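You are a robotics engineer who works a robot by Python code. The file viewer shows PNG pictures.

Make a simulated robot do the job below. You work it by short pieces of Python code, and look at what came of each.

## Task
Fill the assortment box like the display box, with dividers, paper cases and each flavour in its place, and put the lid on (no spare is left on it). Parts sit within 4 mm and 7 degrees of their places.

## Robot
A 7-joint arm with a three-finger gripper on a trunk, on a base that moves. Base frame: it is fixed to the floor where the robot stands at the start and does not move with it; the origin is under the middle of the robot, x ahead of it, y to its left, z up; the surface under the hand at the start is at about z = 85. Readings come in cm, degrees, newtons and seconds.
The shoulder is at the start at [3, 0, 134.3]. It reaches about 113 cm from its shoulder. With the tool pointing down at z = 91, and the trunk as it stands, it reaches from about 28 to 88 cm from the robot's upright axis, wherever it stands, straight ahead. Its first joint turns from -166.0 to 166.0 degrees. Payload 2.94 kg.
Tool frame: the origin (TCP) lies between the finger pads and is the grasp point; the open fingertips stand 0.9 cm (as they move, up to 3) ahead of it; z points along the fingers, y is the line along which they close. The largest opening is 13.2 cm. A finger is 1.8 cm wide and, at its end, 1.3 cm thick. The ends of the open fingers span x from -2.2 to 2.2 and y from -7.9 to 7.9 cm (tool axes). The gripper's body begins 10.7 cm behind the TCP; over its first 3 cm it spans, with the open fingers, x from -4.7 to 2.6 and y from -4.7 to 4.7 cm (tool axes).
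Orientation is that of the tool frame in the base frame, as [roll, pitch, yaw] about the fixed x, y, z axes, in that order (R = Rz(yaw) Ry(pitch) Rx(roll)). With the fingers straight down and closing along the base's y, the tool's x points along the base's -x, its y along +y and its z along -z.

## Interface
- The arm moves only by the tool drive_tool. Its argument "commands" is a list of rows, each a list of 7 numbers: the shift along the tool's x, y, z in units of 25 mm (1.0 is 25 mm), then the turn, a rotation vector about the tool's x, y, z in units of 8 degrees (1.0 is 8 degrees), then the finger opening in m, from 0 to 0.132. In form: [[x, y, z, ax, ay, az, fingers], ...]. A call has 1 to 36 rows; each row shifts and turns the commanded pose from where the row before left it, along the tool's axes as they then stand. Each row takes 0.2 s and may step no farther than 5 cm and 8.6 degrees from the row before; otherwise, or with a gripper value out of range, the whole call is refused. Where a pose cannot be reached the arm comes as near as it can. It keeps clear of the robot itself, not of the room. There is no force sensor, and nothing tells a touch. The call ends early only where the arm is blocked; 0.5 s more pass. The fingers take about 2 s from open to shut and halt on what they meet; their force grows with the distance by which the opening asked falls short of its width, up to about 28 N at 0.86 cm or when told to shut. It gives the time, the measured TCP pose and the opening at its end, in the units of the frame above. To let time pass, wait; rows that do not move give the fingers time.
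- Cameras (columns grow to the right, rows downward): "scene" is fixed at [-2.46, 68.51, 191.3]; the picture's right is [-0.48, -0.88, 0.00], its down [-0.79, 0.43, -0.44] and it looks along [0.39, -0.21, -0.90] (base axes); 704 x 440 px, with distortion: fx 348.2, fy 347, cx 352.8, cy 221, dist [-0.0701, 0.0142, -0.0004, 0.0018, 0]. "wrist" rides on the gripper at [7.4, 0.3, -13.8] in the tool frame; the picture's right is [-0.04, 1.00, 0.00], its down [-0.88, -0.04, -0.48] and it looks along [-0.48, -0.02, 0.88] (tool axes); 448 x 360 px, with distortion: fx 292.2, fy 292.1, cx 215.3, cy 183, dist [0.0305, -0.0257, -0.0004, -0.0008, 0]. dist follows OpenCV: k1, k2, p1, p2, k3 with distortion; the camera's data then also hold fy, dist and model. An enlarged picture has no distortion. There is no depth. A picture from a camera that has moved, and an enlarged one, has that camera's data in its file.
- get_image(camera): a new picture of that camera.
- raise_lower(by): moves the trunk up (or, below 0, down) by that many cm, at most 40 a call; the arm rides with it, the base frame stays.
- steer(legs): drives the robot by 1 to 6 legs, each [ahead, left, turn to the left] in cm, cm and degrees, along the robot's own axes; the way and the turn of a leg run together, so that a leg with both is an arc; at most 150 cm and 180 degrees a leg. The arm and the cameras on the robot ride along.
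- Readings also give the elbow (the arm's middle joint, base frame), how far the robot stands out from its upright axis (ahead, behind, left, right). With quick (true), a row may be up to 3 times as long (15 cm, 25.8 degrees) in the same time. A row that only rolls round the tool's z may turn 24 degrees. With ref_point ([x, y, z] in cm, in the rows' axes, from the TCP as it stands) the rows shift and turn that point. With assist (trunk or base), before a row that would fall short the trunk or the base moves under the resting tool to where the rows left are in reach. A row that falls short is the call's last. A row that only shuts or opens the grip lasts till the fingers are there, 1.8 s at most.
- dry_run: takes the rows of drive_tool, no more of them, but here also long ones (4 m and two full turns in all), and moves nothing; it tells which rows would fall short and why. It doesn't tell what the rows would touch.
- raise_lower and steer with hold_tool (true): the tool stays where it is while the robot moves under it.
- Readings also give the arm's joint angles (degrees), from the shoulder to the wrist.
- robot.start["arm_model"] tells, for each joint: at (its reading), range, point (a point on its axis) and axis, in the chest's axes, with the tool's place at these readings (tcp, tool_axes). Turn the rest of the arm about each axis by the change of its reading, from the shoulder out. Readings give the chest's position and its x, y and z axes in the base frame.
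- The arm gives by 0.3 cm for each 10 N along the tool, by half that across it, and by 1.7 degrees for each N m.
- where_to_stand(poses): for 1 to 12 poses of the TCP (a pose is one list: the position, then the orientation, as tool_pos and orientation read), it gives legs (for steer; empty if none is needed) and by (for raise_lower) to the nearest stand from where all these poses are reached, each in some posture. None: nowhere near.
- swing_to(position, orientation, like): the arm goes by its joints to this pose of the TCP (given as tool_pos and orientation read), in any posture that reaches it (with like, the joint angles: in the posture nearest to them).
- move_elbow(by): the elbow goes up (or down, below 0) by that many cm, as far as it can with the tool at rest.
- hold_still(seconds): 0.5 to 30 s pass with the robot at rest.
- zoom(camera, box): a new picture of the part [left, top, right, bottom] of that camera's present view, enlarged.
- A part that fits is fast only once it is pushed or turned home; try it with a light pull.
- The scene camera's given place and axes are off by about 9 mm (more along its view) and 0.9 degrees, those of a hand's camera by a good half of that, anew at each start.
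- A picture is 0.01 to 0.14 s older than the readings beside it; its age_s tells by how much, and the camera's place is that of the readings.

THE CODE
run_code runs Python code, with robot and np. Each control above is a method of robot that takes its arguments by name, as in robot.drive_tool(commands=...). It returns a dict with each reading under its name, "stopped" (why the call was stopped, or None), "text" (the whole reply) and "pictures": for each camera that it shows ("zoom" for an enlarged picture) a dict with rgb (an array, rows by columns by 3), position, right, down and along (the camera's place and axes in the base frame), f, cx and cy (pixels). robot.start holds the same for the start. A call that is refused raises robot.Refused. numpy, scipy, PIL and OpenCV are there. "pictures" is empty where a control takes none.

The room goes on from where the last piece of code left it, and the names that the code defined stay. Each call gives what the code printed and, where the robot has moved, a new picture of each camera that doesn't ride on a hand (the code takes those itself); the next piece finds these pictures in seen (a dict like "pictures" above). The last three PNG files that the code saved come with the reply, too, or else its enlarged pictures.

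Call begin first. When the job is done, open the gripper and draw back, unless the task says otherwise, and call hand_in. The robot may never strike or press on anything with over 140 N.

Request:
begin()

```text
The code runs in /workdir/runs/start0.
t: 0.0
tool_pos: [53.95, 0.24, 116.14]
orientation: [-179.9, 0.0, -179.9]
grip_width: 13.2
joint angles: [-0.1, 11.1, 24.4, 104.5, 0.0, 39.9, 0.1]
elbow: [23.58, 0.2, 172.18]
trunk travel left (down, up): [-40.7, 13.3]
robot x, y, heading: [0.1, -0.2, -0.1]
stands out: [59.2, 27.0, 29.8, 27.0]
chest position: [0.61, 0.19, 134.23]
chest axes: [[1.0, 0.0, -0.0043], [0.0, 1.0, -0.001], [0.0043, 0.001, 1.0]]
at 0 s; pictures: scene
```

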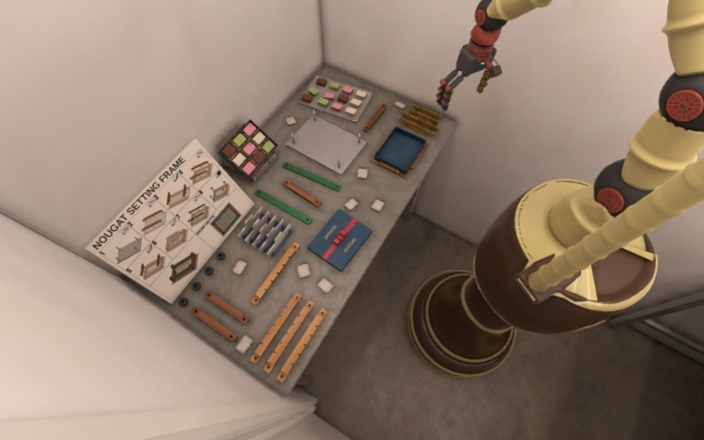

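```python
from PIL import Image
import cv2, json
print(robot.start.keys())
print(robot.start['arm_model'])
print({k:v for k,v in robot.start['pictures']['scene'].items() if k!='rgb'})
def save(p,name,scale=1):
    im=Image.fromarray(np.asarray(p['rgb']).astype(np.uint8))
    if scale!=1: im=im.resize((int(im.width*scale),int(im.height*scale)),Image.LANCZOS)
    im.save(name)
z=robot.zoom(camera='scene',box=[270,50,450,200]); save(z['pictures']['zoom'],'a.png')
z=robot.zoom(camera='scene',box=[200,100,380,250]); save(z['pictures']['zoom'],'b.png')
z=robot.get_image(camera='wrist'); save(z['pictures']['wrist'],'c.png',2)
print(z['text'])
```

```text
dict_keys(['stopped', 'text', 't', 'tool_pos', 'orientation', 'grip_width', 'joint angles', 'elbow', 'trunk travel left (down, up)', 'robot x, y, heading', 'stands out', 'chest position', 'chest axes', 'pictures', 'arm_model'])
{'at': [-0.11, 11.06, 24.4, 104.49, 0.0, 39.86, 0.11], 'range': [[-164.0, 164.0], [-84.0, 118.0], [-26.0, 95.0], [2.0, 147.0], [-164.0, 164.0], [-115.0, 115.0], [-172.0, 172.0]], 'point': [[2.5, -0.12, -17.68], [2.42, -0.13, 0.12], [6.62, -0.15, 22.08], [22.91, -0.13, 37.95], [34.62, -0.1, 30.56], [52.77, -0.04, 9.15], [52.83, -0.04, 2.15]], 'axis': [[0.0043, 0.001, -1.0], [-0.0019, 1.0, 0.001], [-0.0019, 1.0, 0.001], [-0.0019, 1.0, 0.001], [0.6467, 0.002, -0.7628], [-0.002, 1.0, 0.001], [0.0075, 0.001, -1.0]], 'slides': [False, False, False, False, False, False, False], 'tcp': [52.98, -0.02, -17.65], 'tool_axes': [[-1.0, 0.0, -0.0075], [0.0, 1.0, 0.001], [0.0075, 0.001, -1.0]]}
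{'position': array([ -2.46,  68.51, 191.3 ]), 'right': array([-0.484 , -0.8751,  0.    ]), 'down': array([-0.7858,  0.4346, -0.44  ]), 'along': array([ 0.385, -0.213, -0.898]), 'f': 348.2, 'cx': 352.8, 'cy': 221.0, 'fy': 347.0, 'dist': array([-0.0701,  0.0142, -0.0004,  0.0018,  0.    ]), 'model': 'radial', 'age_s': 0.048}
taken
at 0 s; pictures: a.png, b.png, c.png
```

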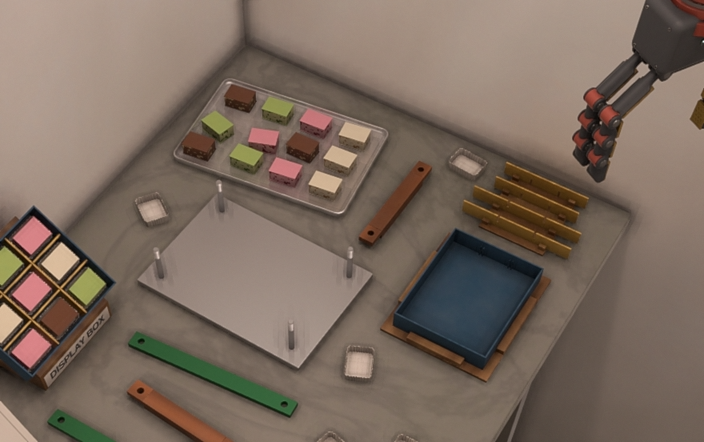

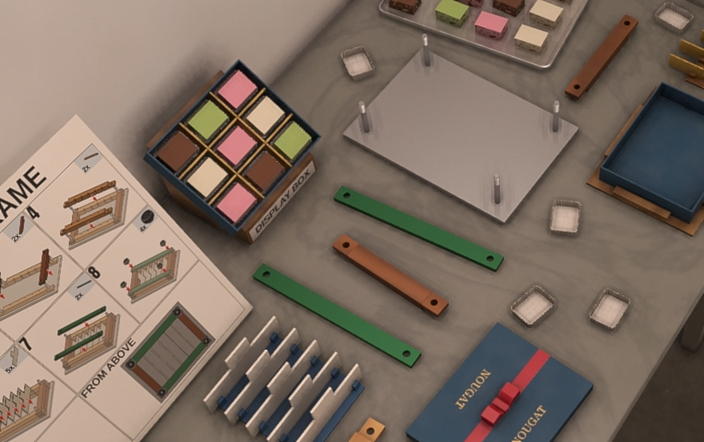

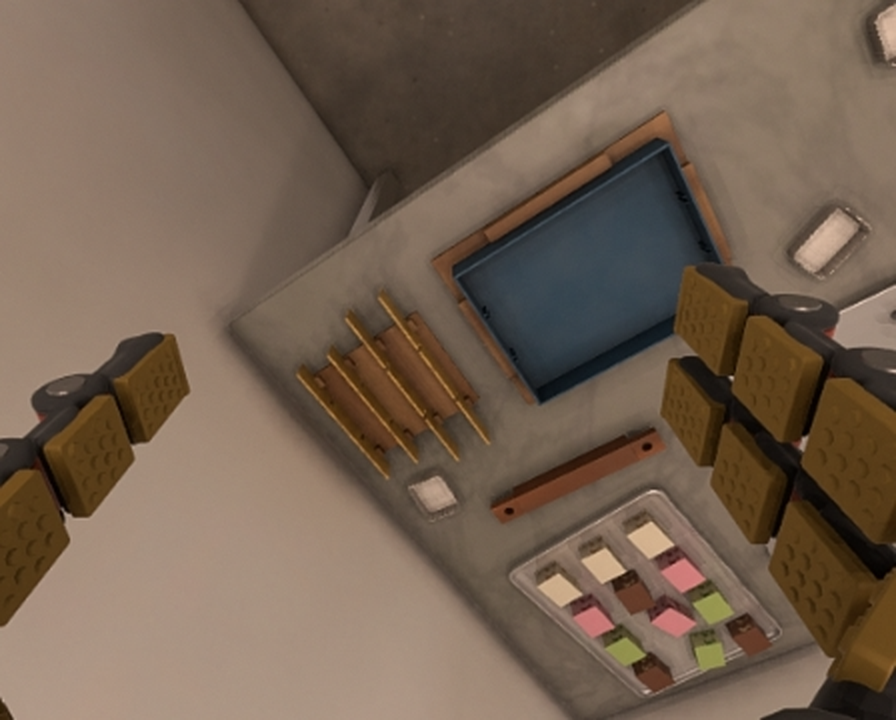

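```python
z=robot.zoom(camera='scene',box=[205,112,290,185]); save(z['pictures']['zoom'],'a.png',1.5)
z=robot.zoom(camera='scene',box=[360,90,460,185]); save(z['pictures']['zoom'],'b.png',1.5)
z=robot.zoom(camera='scene',box=[160,180,420,400]); save(z['pictures']['zoom'],'c.png',2)
print({k:v for k,v in z['pictures']['zoom'].items() if k!='rgb'}, z['pictures']['zoom']['rgb'].shape)
```

```text
{'position': array([ -2.46,  68.51, 191.3 ]), 'right': array([-0.484 , -0.8751,  0.    ]), 'down': array([-0.7858,  0.4346, -0.44  ]), 'along': array([ 0.385, -0.213, -0.898]), 'f': 669.9, 'cx': 479.8, 'cy': 80.9, 'age_s': 0.048} (442, 704, 3)
at 0 s; pictures: a.png, b.png, c.png
```

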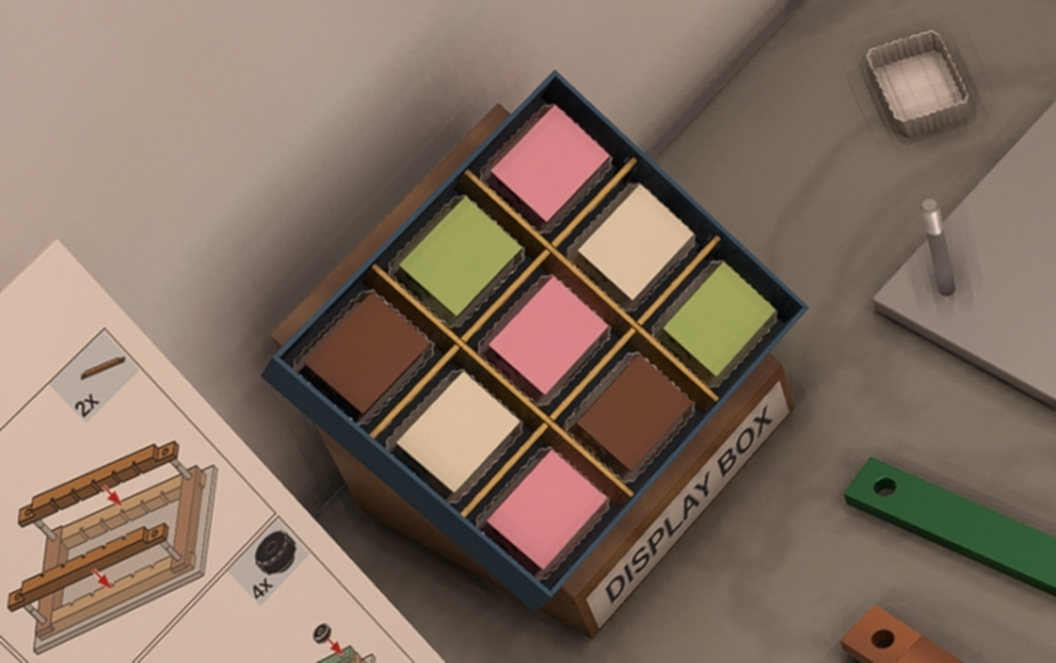

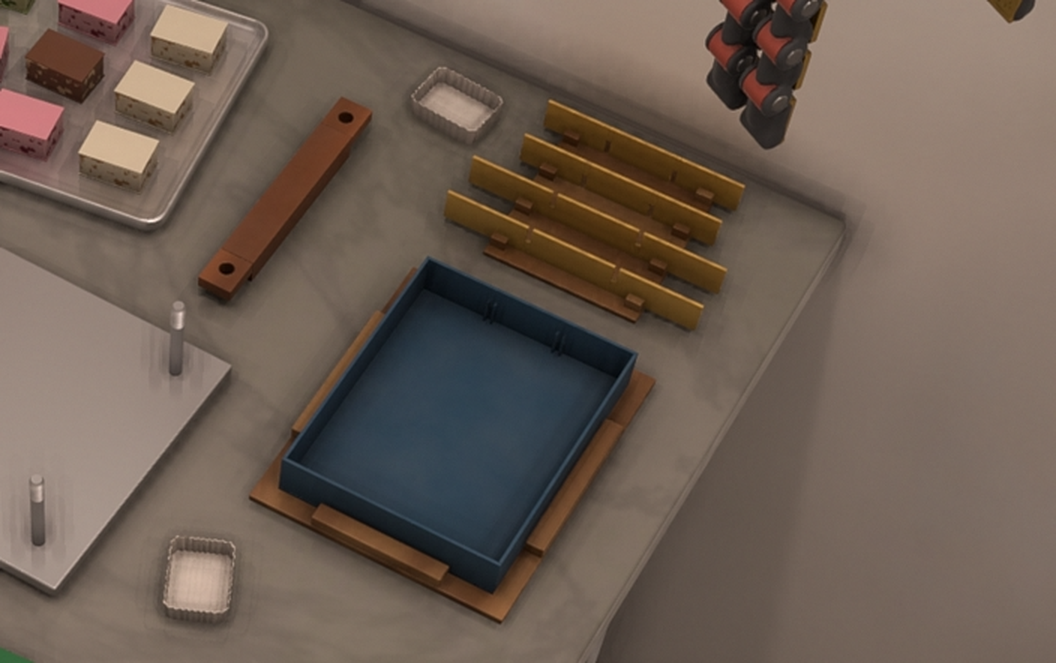

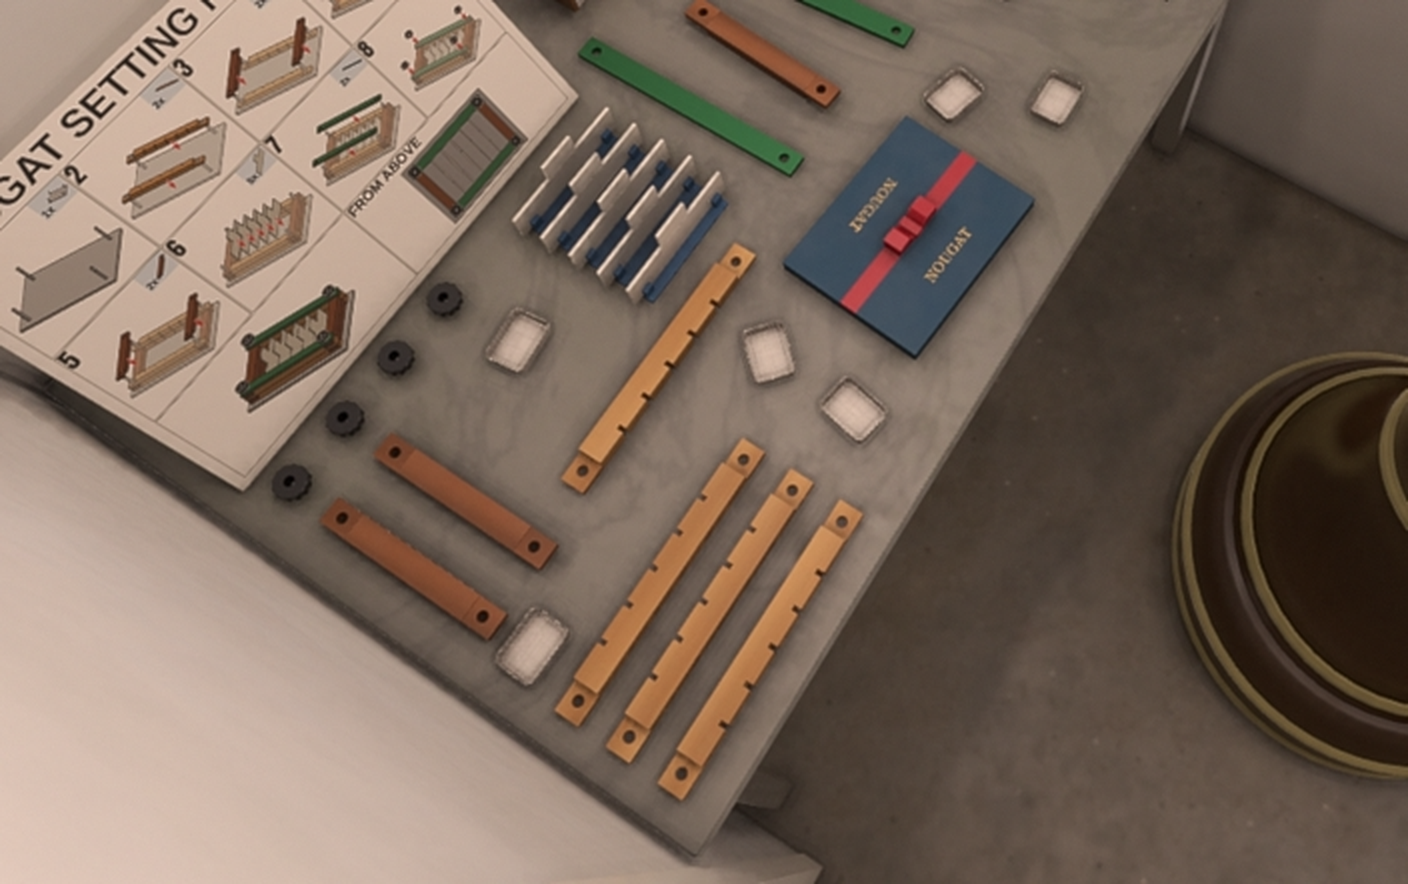

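```python
from scipy.spatial.transform import Rotation as Rot
import time, pickle
np.set_printoptions(precision=2,suppress=True,linewidth=160)
def Rm(o): return Rot.from_euler('xyz',o,degrees=True).as_matrix()
def camK(p): return np.array([[p['f'],0,p['cx']],[0,p.get('fy',p['f']),p['cy']],[0,0,1.]])
def camR(p):
    R=np.array([p['right'],p['down'],p['along']],float).T
    U,_,V=np.linalg.svd(R); return U@V
def rays(p,uv):
    uv=np.asarray(uv,float).reshape(-1,1,2)
    d=p.get('dist',None); d=np.zeros(5) if d is None else np.asarray(d,float)
    n=cv2.undistortPointsIter(uv,camK(p),d,None,None,(3,50,1e-9)).reshape(-1,2)
    return (camR(p)@np.c_[n,np.ones(len(n))].T).T
def onz(p,uv,z):
    r=rays(p,uv); o=np.asarray(p['position'],float)
    return o+r*((z-o[2])/r[:,2])[:,None]
def proj(p,X):
    X=np.asarray(X,float).reshape(-1,3)
    c=(X-np.asarray(p['position'],float))@camR(p)
    d=p.get('dist',None); d=np.zeros(5) if d is None else np.asarray(d,float)
    return cv2.projectPoints(c,np.zeros(3),np.zeros(3),camK(p),d)[0].reshape(-1,2)
S0=robot.start['pictures']['scene']
for n,uv in dict(cornerR=(457,121),cornerBack=(323,64),cornerL=(291,401),box=(400,153),div=(420,120),tray=(336,100),disp=(250,160),lid=(340,241),c1=(400,104),c2=(292,121),c3=(363,173),c4=(352,204),c5=(378,205),c6=(304,270),c7=(326,286),c8=(240,267),c9=(244,344)).items():
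    print(n,onz(S0,[uv],85.5)[0])
def ortho(p,x0,x1,y0,y1,z,ppc,ang=0):
    # top view; table axes u (ang), v ; image up = +u, left = +v
    us=np.arange(x1,x0,-1/ppc); vs=np.arange(y1,y0,-1/ppc)
    V,U=np.meshgrid(vs,us)
    c,s=np.cos(np.radians(ang)),np.sin(np.radians(ang))
    X=np.stack([c*U-s*V,s*U+c*V,np.full_like(U,z)],-1).reshape(-1,3)
    uv=proj(p,X).reshape(U.shape+(2,)).astype(np.float32)
    return cv2.remap(np.asarray(p['rgb']).astype(np.uint8),uv[...,0],uv[...,1],cv2.INTER_CUBIC)
Image.fromarray(ortho(S0,0,130,-40,130,85,7)).save('a.png')
```

```text
cornerR [ 61.8  -14.49  85.5 ]
cornerBack [117.32  17.41  85.5 ]
cornerL [ 2.81 85.04 85.5 ]
box [59.3 14.1 85.5]
div [69.28 -1.71 85.5 ]
tray [95.05 22.53 85.5 ]
disp [83.83 64.75 85.5 ]
lid [38.5  50.67 85.5 ]
c1 [80.4   0.63 85.5 ]
c2 [93.52 43.1  85.5 ]
c3 [58.17 30.74 85.5 ]
c4 [48.8  40.47 85.5 ]
c5 [44.1  32.79 85.5 ]
c6 [35.19 65.4  85.5 ]
c7 [27.18 61.64 85.5 ]
c8 [45.99 83.07 85.5 ]
c9 [23.14 90.76 85.5 ]
at 0 s; pictures: a.png
```

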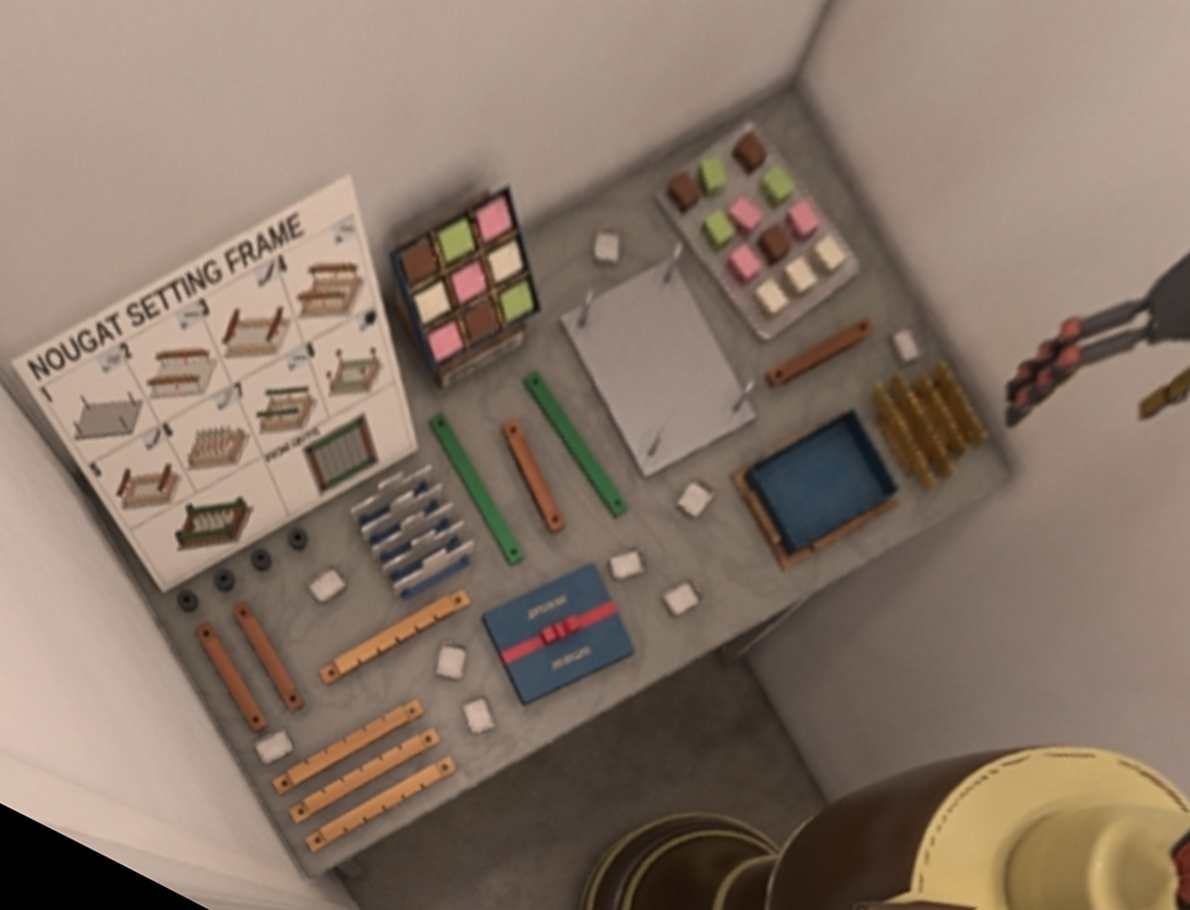

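```python
TA=30.0
RT=Rot.from_euler('z',TA,degrees=True).as_matrix()
def T2B(p): return np.asarray(p,float)@RT.T
def B2T(p): return np.asarray(p,float)@RT
def toolR(th=0,tilt=0,roll=0):
    # th: turn about vertical from table-aligned; tilt about tool y, roll about tool x
    return Rm([180,0,180+TA+th])@Rot.from_euler('y',tilt,degrees=True).as_matrix()@Rot.from_euler('x',roll,degrees=True).as_matrix()
def eul(R): return Rot.from_matrix(R).as_euler('xyz',degrees=True)
def show(r):
    print('t',r['t'],'T',B2T(r['tool_pos']),'o',r['orientation'],'g',r['grip_width'],'stop',r['stopped'],'q',r['joint angles'])
r=robot.steer(legs=[[0,0,30]]); print(r['text'])
r=robot.steer(legs=[[15,-3,0]]); print(r['text'])
```

```text
t: 1.7
tool_pos: [46.75, 27.17, 116.01]
orientation: [-179.6, -0.1, -150.1]
grip_width: 13.2
joint angles: [-0.1, 11.2, 24.4, 104.4, -0.3, 40.0, 0.4]
elbow: [20.43, 11.78, 171.97]
trunk travel left (down, up): [-40.7, 13.3]
robot x, y, heading: [-0.0, -0.48, 29.9]
stands out: [59.3, 28.8, 30.0, 27.0]
chest position: [0.36, 0.48, 134.27]
chest axes: [[0.867, 0.4982, -0.0041], [-0.4982, 0.867, -0.0019], [0.0026, 0.0037, 1.0]]
t: 4.1
tool_pos: [61.48, 32.01, 116.05]
orientation: [-179.9, -0.2, -150.2]
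grip_width: 13.2
joint angles: [-0.1, 11.2, 24.4, 104.3, -0.1, 40.0, 0.2]
elbow: [35.33, 16.69, 172.28]
trunk travel left (down, up): [-40.7, 13.3]
robot x, y, heading: [14.6, 4.76, 29.9]
stands out: [59.4, 28.2, 29.8, 27.0]
chest position: [15.15, 5.26, 134.22]
chest axes: [[0.8668, 0.4987, -0.0049], [-0.4987, 0.8668, -0.001], [0.0037, 0.0033, 1.0]]
at 4 s; pictures: scene
```

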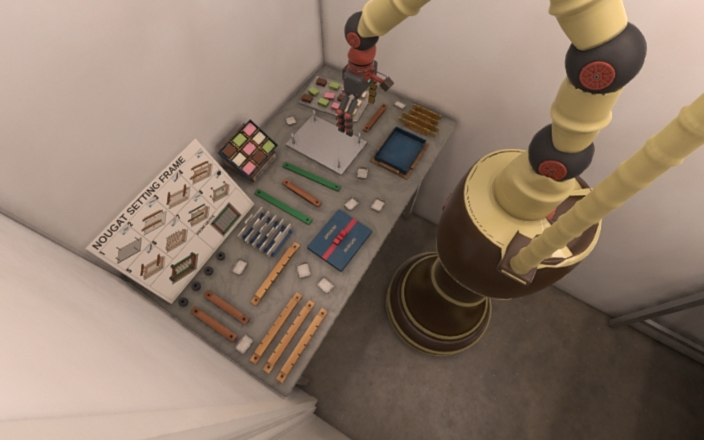

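```python
class St: pass
st=St(); st.last=r; st.g=0.132
def cur():
    return np.array(st.last['tool_pos'],float),Rm(st.last['orientation'])
st.p,st.R=cur()
def mkrows(p0,R0,p1,R1,g,step=3.0,astep=7.5,ease=True):
    d=np.linalg.norm(p1-p0); rv=Rot.from_matrix(R0.T@R1).as_rotvec(); a=np.degrees(np.linalg.norm(rv))
    n=max(1,int(np.ceil(max(d/step,a/astep))))
    if ease and n>2:
        w=np.r_[0.4,0.8,np.ones(n-2),0.7,0.3]
    else: w=np.ones(n)
    s=np.r_[0,np.cumsum(w)/w.sum()]
    rows=[]
    for i in range(1,len(s)):
        Ra=R0@Rot.from_rotvec(rv*s[i-1]).as_matrix()
        dp=Ra.T@((p1-p0)*(s[i]-s[i-1]))
        rows.append([*(dp/2.5),*(np.degrees(rv)*(s[i]-s[i-1])/8),g])
    return [[float(x) for x in row] for row in rows]
def drive(rows,**kw):
    for i in range(0,len(rows),36):
        r=robot.drive_tool(commands=rows[i:i+36],**kw); st.last=r
        if r['stopped']:
            print('STOPPED',r['stopped']); break
    return r
def goto(pT,R=None,g=None,step=3.0,astep=7.5,verbose=True,frm='meas'):
    p1=T2B(pT); 
    p0,R0=cur() if frm=='meas' else (st.p,st.R)
    R1=st.R if R is None else R
    if g is not None: st.g=g/100
    r=drive(mkrows(p0,R0,p1,R1,st.g,step,astep))
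    st.p,st.R=p1,R1
    pm,Rr=cur()
    if verbose: print('goto',np.array(pT),'err',B2T(pm-p1),'rot',np.degrees(B2T(Rot.from_matrix(Rr@R1.T).as_rotvec())),'g',r['grip_width'],'q',np.array(r['joint angles']).round(0))
    return r
def wimg():
    r=robot.get_image(camera='wrist'); p=r['pictures']['wrist']; p['tp']=np.array(st.last['tool_pos']); p['to']=np.array(st.last['orientation']); return p
def wzoom(box):
    r=robot.zoom(camera='wrist',box=[float(b) for b in box]); p=r['pictures']['zoom']; p['tp']=np.array(st.last['tool_pos']); p['to']=np.array(st.last['orientation']); return p
def sv(p,name,scale=1,rot=False):
    im=Image.fromarray(np.asarray(p['rgb']).astype(np.uint8))
    if scale!=1: im=im.resize((int(im.width*scale),int(im.height*scale)),Image.LANCZOS)
    if rot: im=im.rotate(180)
    im.save(name)
goto([56,-20,108],toolR(0))
w=wimg(); sv(w,'a.png',2)
print({k:v for k,v in w.items() if k!='rgb'})
z=wzoom([0,0,448,360]); print({k:v for k,v in z.items() if k!='rgb'},z['rgb'].shape)
print(st.last['text'])
```

```text
goto [ 56 -20 108] err [-0.07 -0.16 -0.06] rot [ 0.   0.1 -0.2] g 13.2 q [ 24.   7.  33. 116.  -0.  24. -24.]
{'position': array([ 51.93,   7.17, 121.86]), 'right': array([-0.46,  0.89, -0.  ]), 'down': array([0.78, 0.41, 0.47]), 'along': array([ 0.42,  0.22, -0.88]), 'f': 292.2, 'cx': 215.3, 'cy': 183.0, 'fy': 292.1, 'dist': array([ 0.03, -0.03, -0.  , -0.  ,  0.  ]), 'model': 'radial', 'age_s': 0.025, 'tp': array([ 58.52,  10.51, 107.94]), 'to': array([ 180. ,   -0.1, -150.2])}
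{'position': array([ 51.93,   7.17, 121.86]), 'right': array([-0.46,  0.89, -0.  ]), 'down': array([0.78, 0.41, 0.47]), 'along': array([ 0.42,  0.22, -0.88]), 'f': 291.8, 'cx': 214.8, 'cy': 181.9, 'age_s': 0.025, 'tp': array([ 58.52,  10.51, 107.94]), 'to': array([ 180. ,   -0.1, -150.2])} (358, 448, 3)
t: 7.3
tool_pos: [58.52, 10.51, 107.94]
orientation: [180.0, -0.1, -150.2]
grip_width: 13.2
joint angles: [24.3, 7.1, 32.9, 115.7, -0.1, 24.1, -24.3]
elbow: [37.56, 8.26, 170.9]
joints allow a turn about the tool's z of: [190.0, -140.0]
trunk travel left (down, up): [-40.7, 13.3]
robot x, y, heading: [14.59, 4.75, 29.9]
stands out: [47.2, 28.2, 29.6, 27.0]
chest position: [15.0, 5.11, 134.23]
chest axes: [[0.8668, 0.4987, -0.0034], [-0.4987, 0.8668, 0.0003], [0.0031, 0.0014, 1.0]]
at 7 s; pictures: scene, a.png
```

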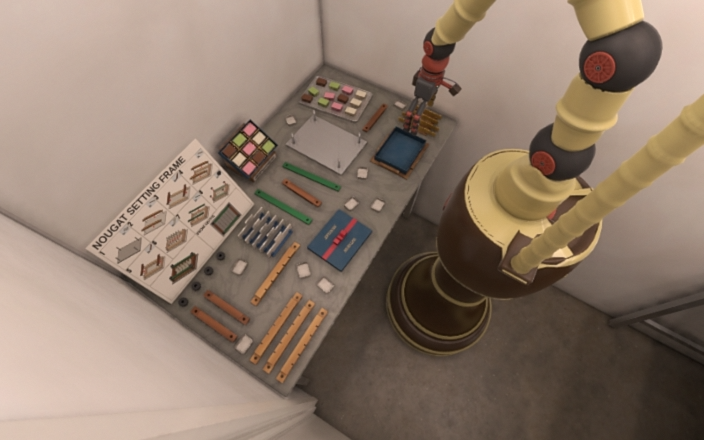

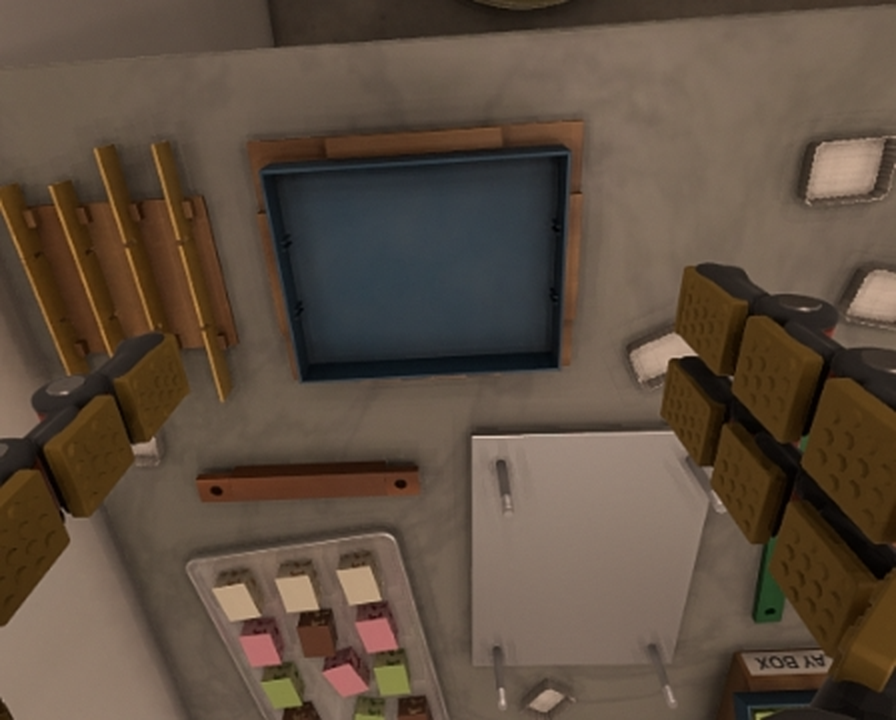

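```python
def hires(k=3,box=(0,0,448,360),cam='wrist'):
    W,H=(448,360) if cam=='wrist' else (704,440)
    tw,th=W/k,H/k
    x0,y0,x1,y1=box
    nx=max(1,int(np.ceil((x1-x0)/(tw*0.94)-0.07))); ny=max(1,int(np.ceil((y1-y0)/(th*0.94)-0.07)))
    xs=np.linspace(x0,x1-tw,nx) if nx>1 else [min(max((x0+x1-tw)/2,0),W-tw)]
    ys=np.linspace(y0,y1-th,ny) if ny>1 else [min(max((y0+y1-th)/2,0),H-th)]
    tiles=[robot.zoom(camera=cam,box=[float(x),float(y),float(x+tw),float(y+th)])['pictures']['zoom'] for y in ys for x in xs]
    f=float(np.mean([t['f'] for t in tiles]))
    lo=np.min([[-t['cx']/t['f'],-t['cy']/t['f']] for t in tiles],0)*f
    hi=np.max([[(t['rgb'].shape[1]-1-t['cx'])/t['f'],(t['rgb'].shape[0]-1-t['cy'])/t['f']] for t in tiles],0)*f
    cx,cy=-lo; w,h=(hi-lo).astype(int)+1
    acc=np.zeros((h,w,3),np.float32); ws=np.zeros((h,w),np.float32)
    for t in tiles:
        s=f/t['f']; M=np.array([[s,0,cx-s*t['cx']],[0,s,cy-s*t['cy']]])
        im=np.asarray(t['rgb']).astype(np.float32); hh,ww=im.shape[:2]
        wt=np.minimum.outer(np.minimum(np.arange(hh)+1,hh-np.arange(hh)),np.minimum(np.arange(ww)+1,ww-np.arange(ww))).astype(np.float32)
        wt=cv2.warpAffine(wt,M,(int(w),int(h)))
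        acc+=cv2.warpAffine(im,M,(int(w),int(h)),flags=cv2.INTER_CUBIC,borderMode=cv2.BORDER_REPLICATE)*wt[...,None]; ws+=wt
    p={k_:tiles[0][k_] for k_ in ('position','right','down','along')}
    p.update(rgb=np.clip(acc/np.maximum(ws,1e-6)[...,None],0,255).astype(np.uint8),f=f,cx=float(cx),cy=float(cy),tp=np.array(st.last['tool_pos']),to=np.array(st.last['orientation']),cam=cam)
    return p
def gam(a,g=0.7): return (255*(np.asarray(a)/255.)**g).astype(np.uint8)
def sv(p,name,scale=1,rot=False,g=0.7):
    a=p['rgb'] if isinstance(p,dict) else p
    im=Image.fromarray(gam(a,g))
    if scale!=1: im=im.resize((int(im.width*scale),int(im.height*scale)),Image.LANCZOS)
    if rot: im=im.rotate(180)
    im.save(name)
t0=time.time(); h=hires(3); print(time.time()-t0,h['rgb'].shape,h['f'],h['cx'],h['cy'])
sv(h,'a.png')
views=[h]
print([repr(x) for x in h['position']],[repr(x) for x in h['right']])
```

```text
11.060556888580322 (1076, 1340, 3) 876.59375 642.4282884593422 546.8428165770199
['np.float64(51.93)', 'np.float64(7.17)', 'np.float64(121.86)'] ['np.float64(-0.4602)', 'np.float64(0.8877)', 'np.float64(-0.0018)']
at 7 s; pictures: a.png
```

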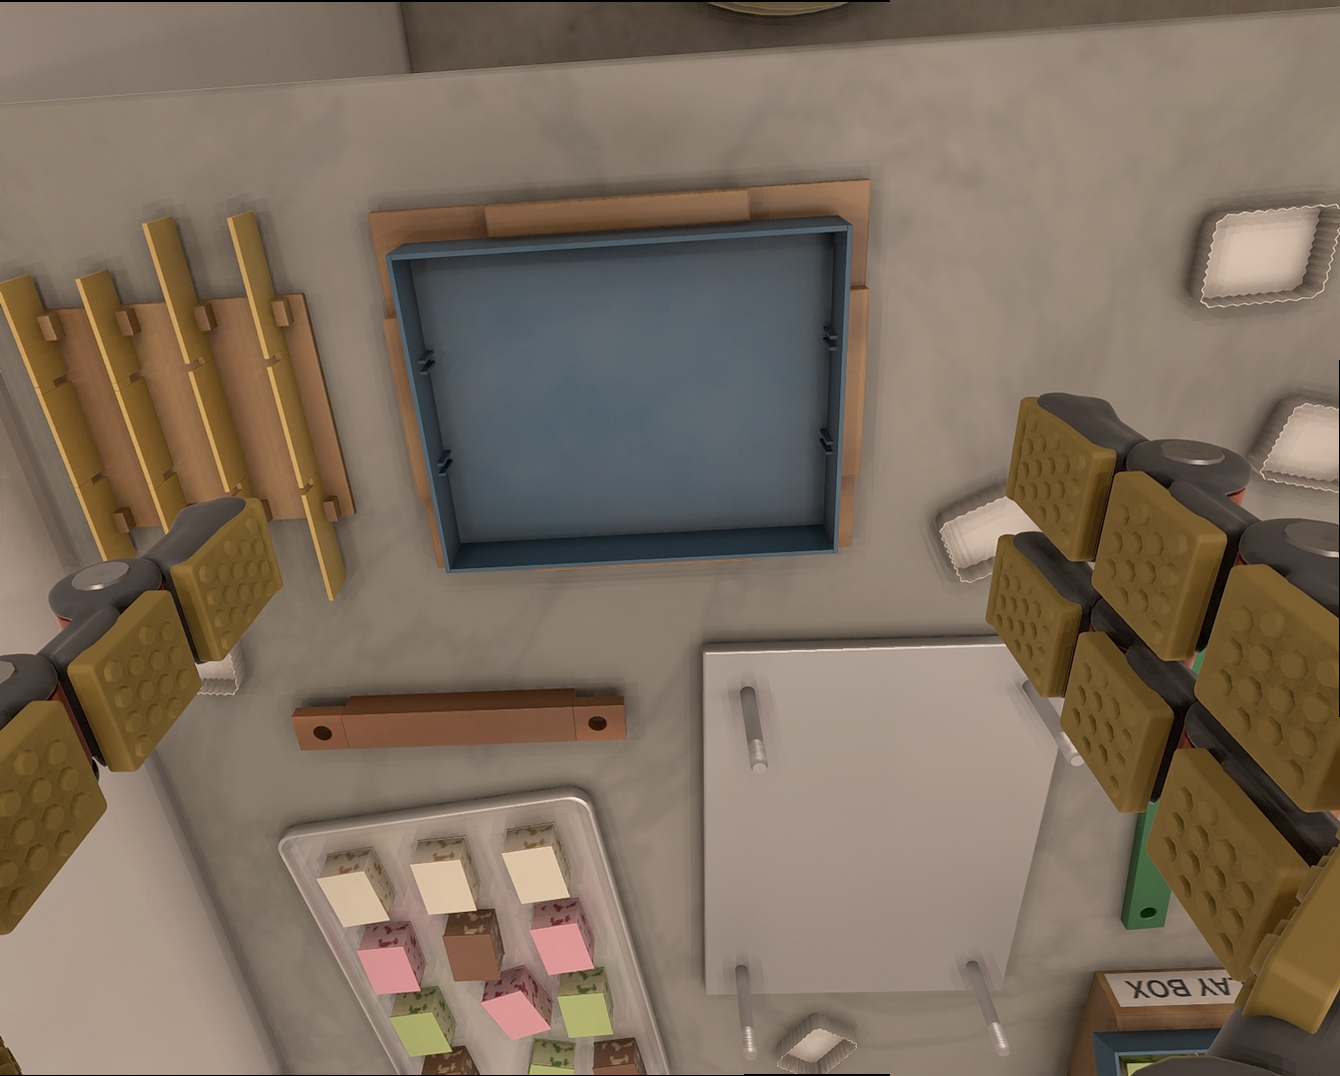

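```python
goto([58,-15,101],toolR(0)); views.append(hires(3))
goto([59,-16,104],toolR(85)); views.append(hires(3)); sv(views[-1],'a.png')
goto([59,-20,104],toolR(0))
goto([59,-20,104],toolR(-90)); views.append(hires(3)); sv(views[-1],'b.png')
goto([60,-20,105],toolR(-170)); views.append(hires(3)); sv(views[-1],'c.png')
```

```text
goto [ 58 -15 101] err [-0.16  0.08  0.06] rot [0.1 0.  0.2] g 13.2 q [ 17.  14.  38. 112.   0.  16. -18.]
goto [ 59 -16 104] err [-0.07  0.06  0.07] rot [-0.12 -0.19  0.2 ] g 13.2 q [  18.   12.   35.  112.    0.   20. -103.]
goto [ 59 -20 104] err [ 0.1  -0.2  -0.07] rot [-0.3  0.1 -0.2] g 13.2 q [ 22.  13.  35. 109.  -0.  22. -22.]
goto [ 59 -20 104] err [0.06 0.31 0.09] rot [ 0.5  0.2 -0.1] g 13.2 q [ 22.  13.  36. 109.   1.  22.  66.]
goto [ 60 -20 105] err [-0.02 -0.14 -0.11] rot [-0.26 -0.25  0.2 ] g 13.2 q [ 22.  12.  35. 109.  -0.  23. 148.]
at 21 s; pictures: scene, a.png, b.png, c.png
```

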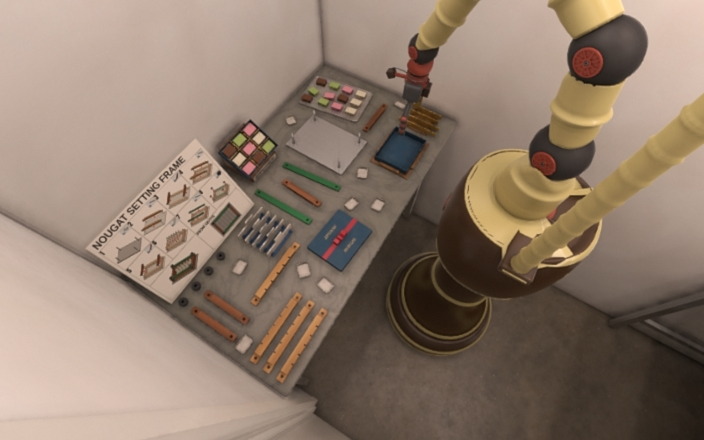

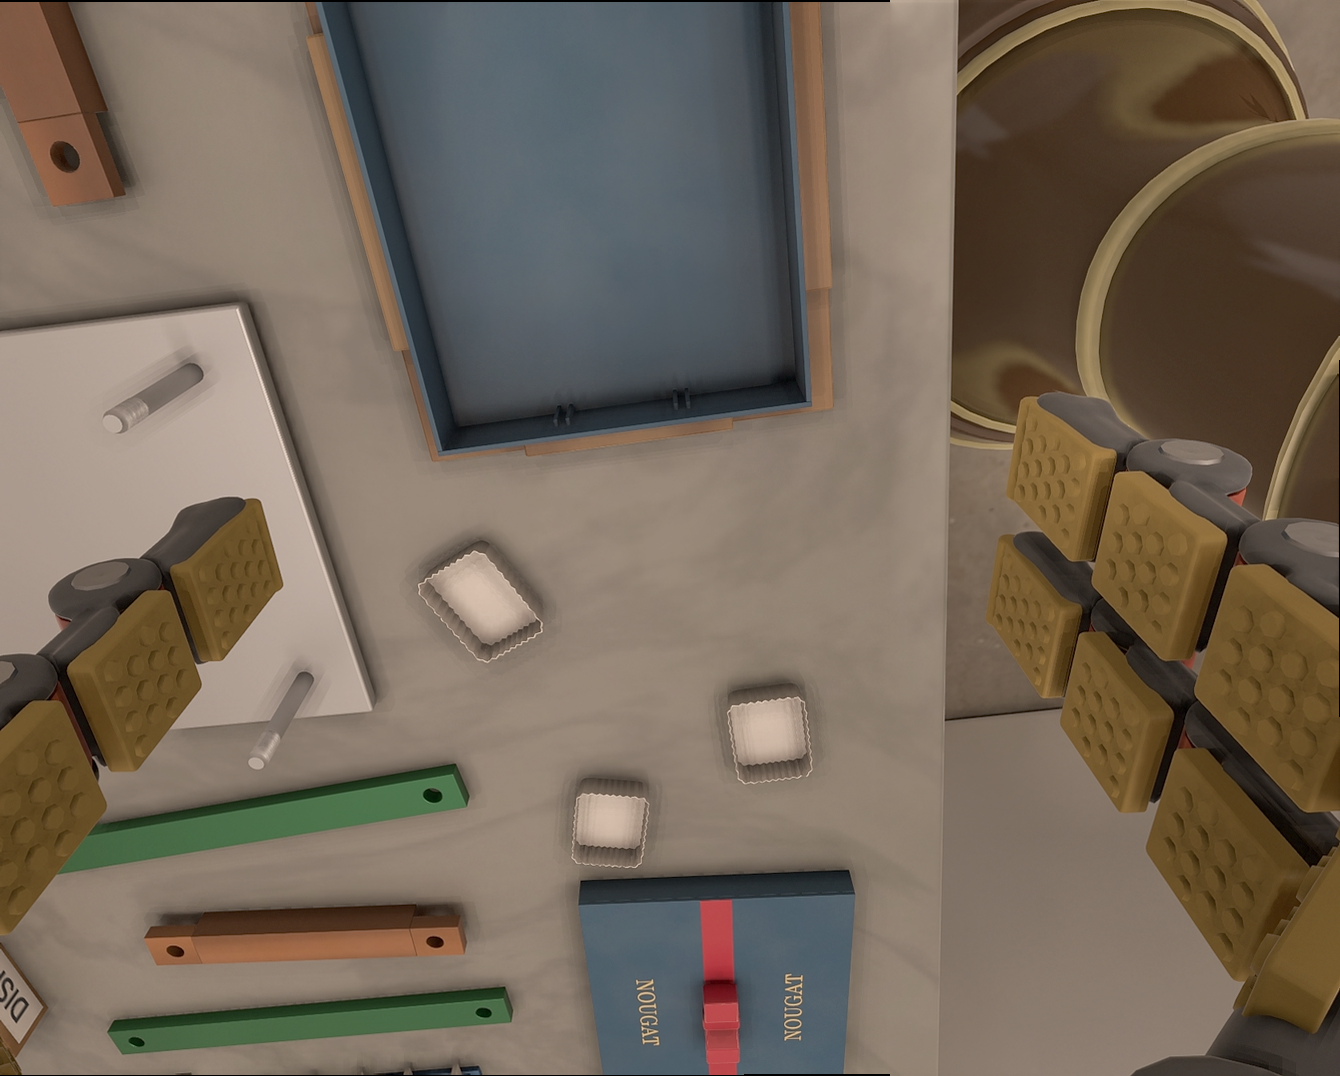

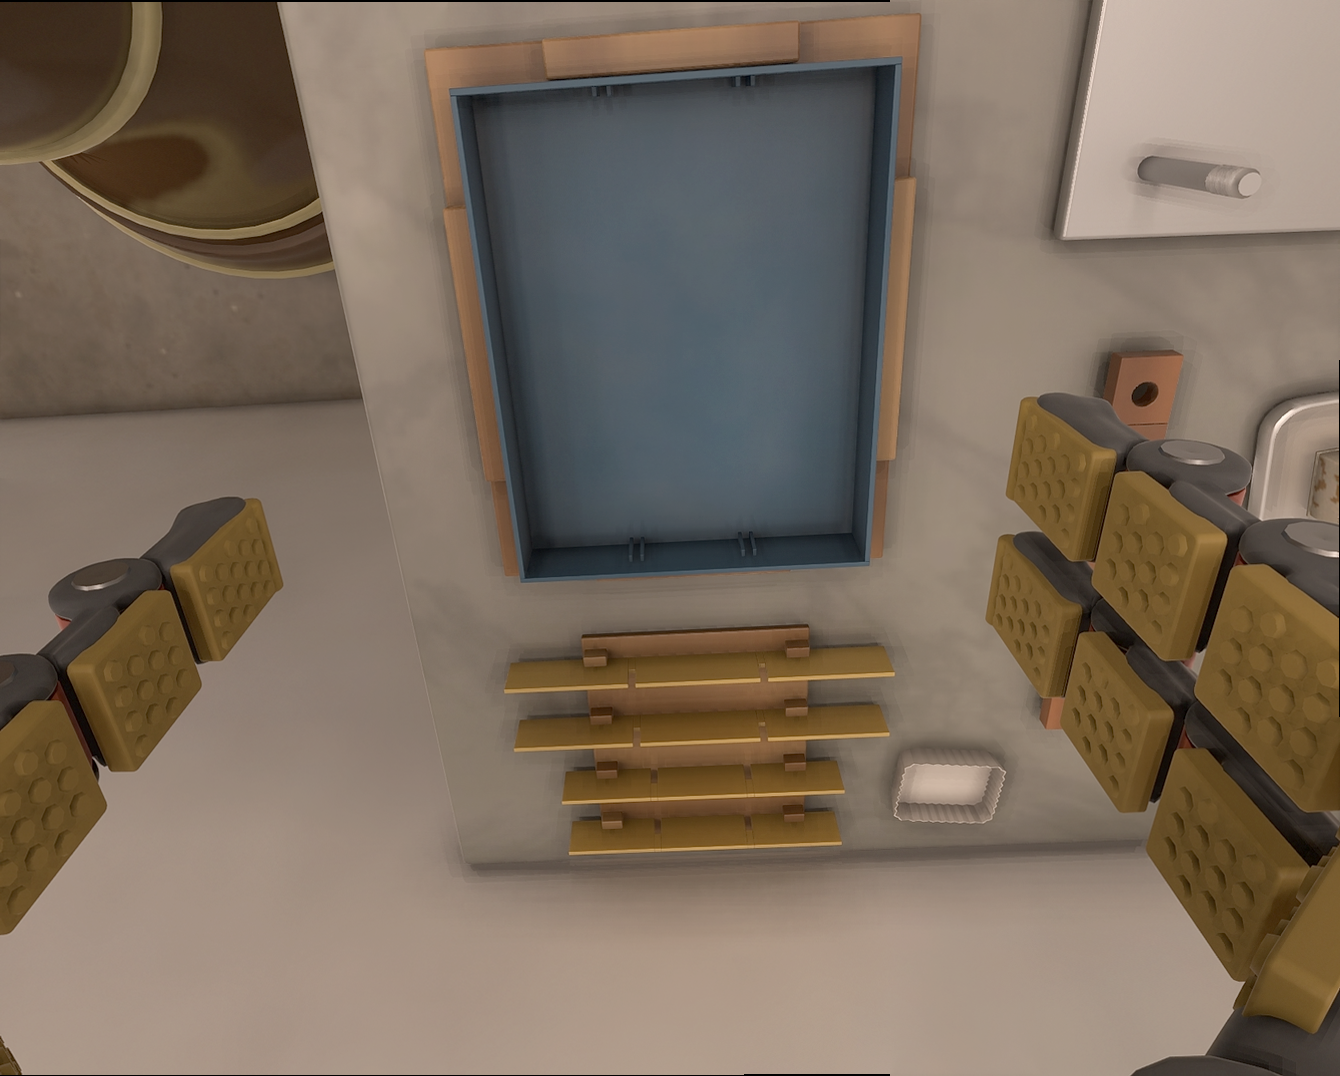

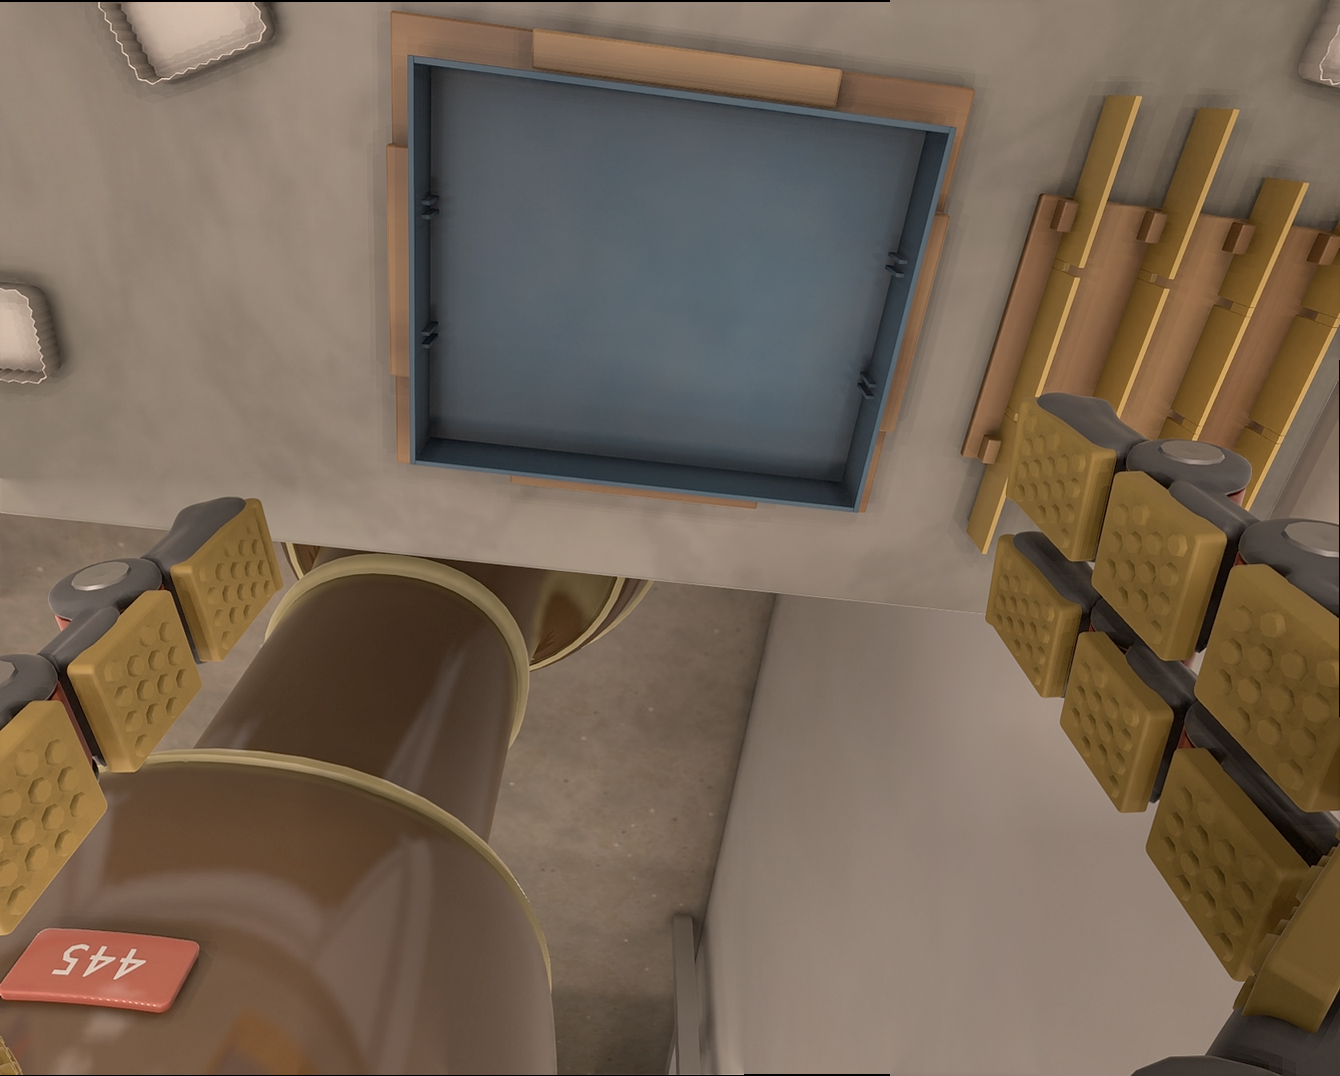

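```python
goto([59,-20,105],toolR(0))
goto([66,-20,102],toolR(0,tilt=22)); views.append(hires(3)); sv(views[-1],'a.png')
print(B2T(st.R[:,2]))
goto([60,-22,104],toolR(75)); views.append(hires(3)); sv(views[-1],'b.png')
for i in range(4):
    r=drive([[0,0,0,0,0,0,0.132]]); show(r)
for i in range(2):
    r=robot.hold_still(seconds=1); show(r)
sv(views[1],'c.png')
```

```text
goto [ 59 -20 105] err [-0.11 -0.   -0.13] rot [-0.   0.1  0.1] g 13.2 q [ 22.  12.  37. 109.   0.  22. -23.]
goto [ 66 -20 102] err [-0.02  0.06  0.01] rot [ 0.09 -0.2   0.26] g 13.2 q [ 16.  34.  28.  86.  -7.  53. -11.]
[-0.37  0.   -0.93]
goto [ 60 -22 104] err [ 0.15 -0.02  0.28] rot [-0.05 -0.19  0.  ] g 13.2 q [  24.   16.   34.  108.    0.   22. -100.]
t 31.3 T [ 60.19 -22.01 104.26] o [-179.8, 0.0, -75.1] g 13.2 stop None q [24.3, 15.6, 33.9, 107.7, 0.1, 22.5, -99.4]
t 31.6 T [ 60.17 -22.03 104.27] o [-179.9, 0.0, -75.3] g 13.2 stop None q [24.3, 15.6, 33.9, 107.7, 0.1, 22.5, -99.3]
t 31.9 T [ 60.17 -22.02 104.27] o [-179.9, 0.0, -75.3] g 13.2 stop None q [24.3, 15.6, 33.9, 107.7, 0.1, 22.5, -99.3]
t 32.2 T [ 60.17 -22.02 104.26] o [-179.9, 0.0, -75.3] g 13.2 stop None q [24.3, 15.6, 33.9, 107.7, 0.1, 22.5, -99.3]
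t 33.2 T [ 60.17 -22.02 104.26] o [-179.9, 0.0, -75.3] g 13.2 stop None q [24.3, 15.6, 33.9, 107.7, 0.1, 22.5, -99.3]
t 34.2 T [ 60.17 -22.02 104.26] o [-179.9, 0.0, -75.3] g 13.2 stop None q [24.3, 15.6, 33.9, 107.7, 0.1, 22.5, -99.3]
at 34 s; pictures: scene, a.png, b.png, c.png
```

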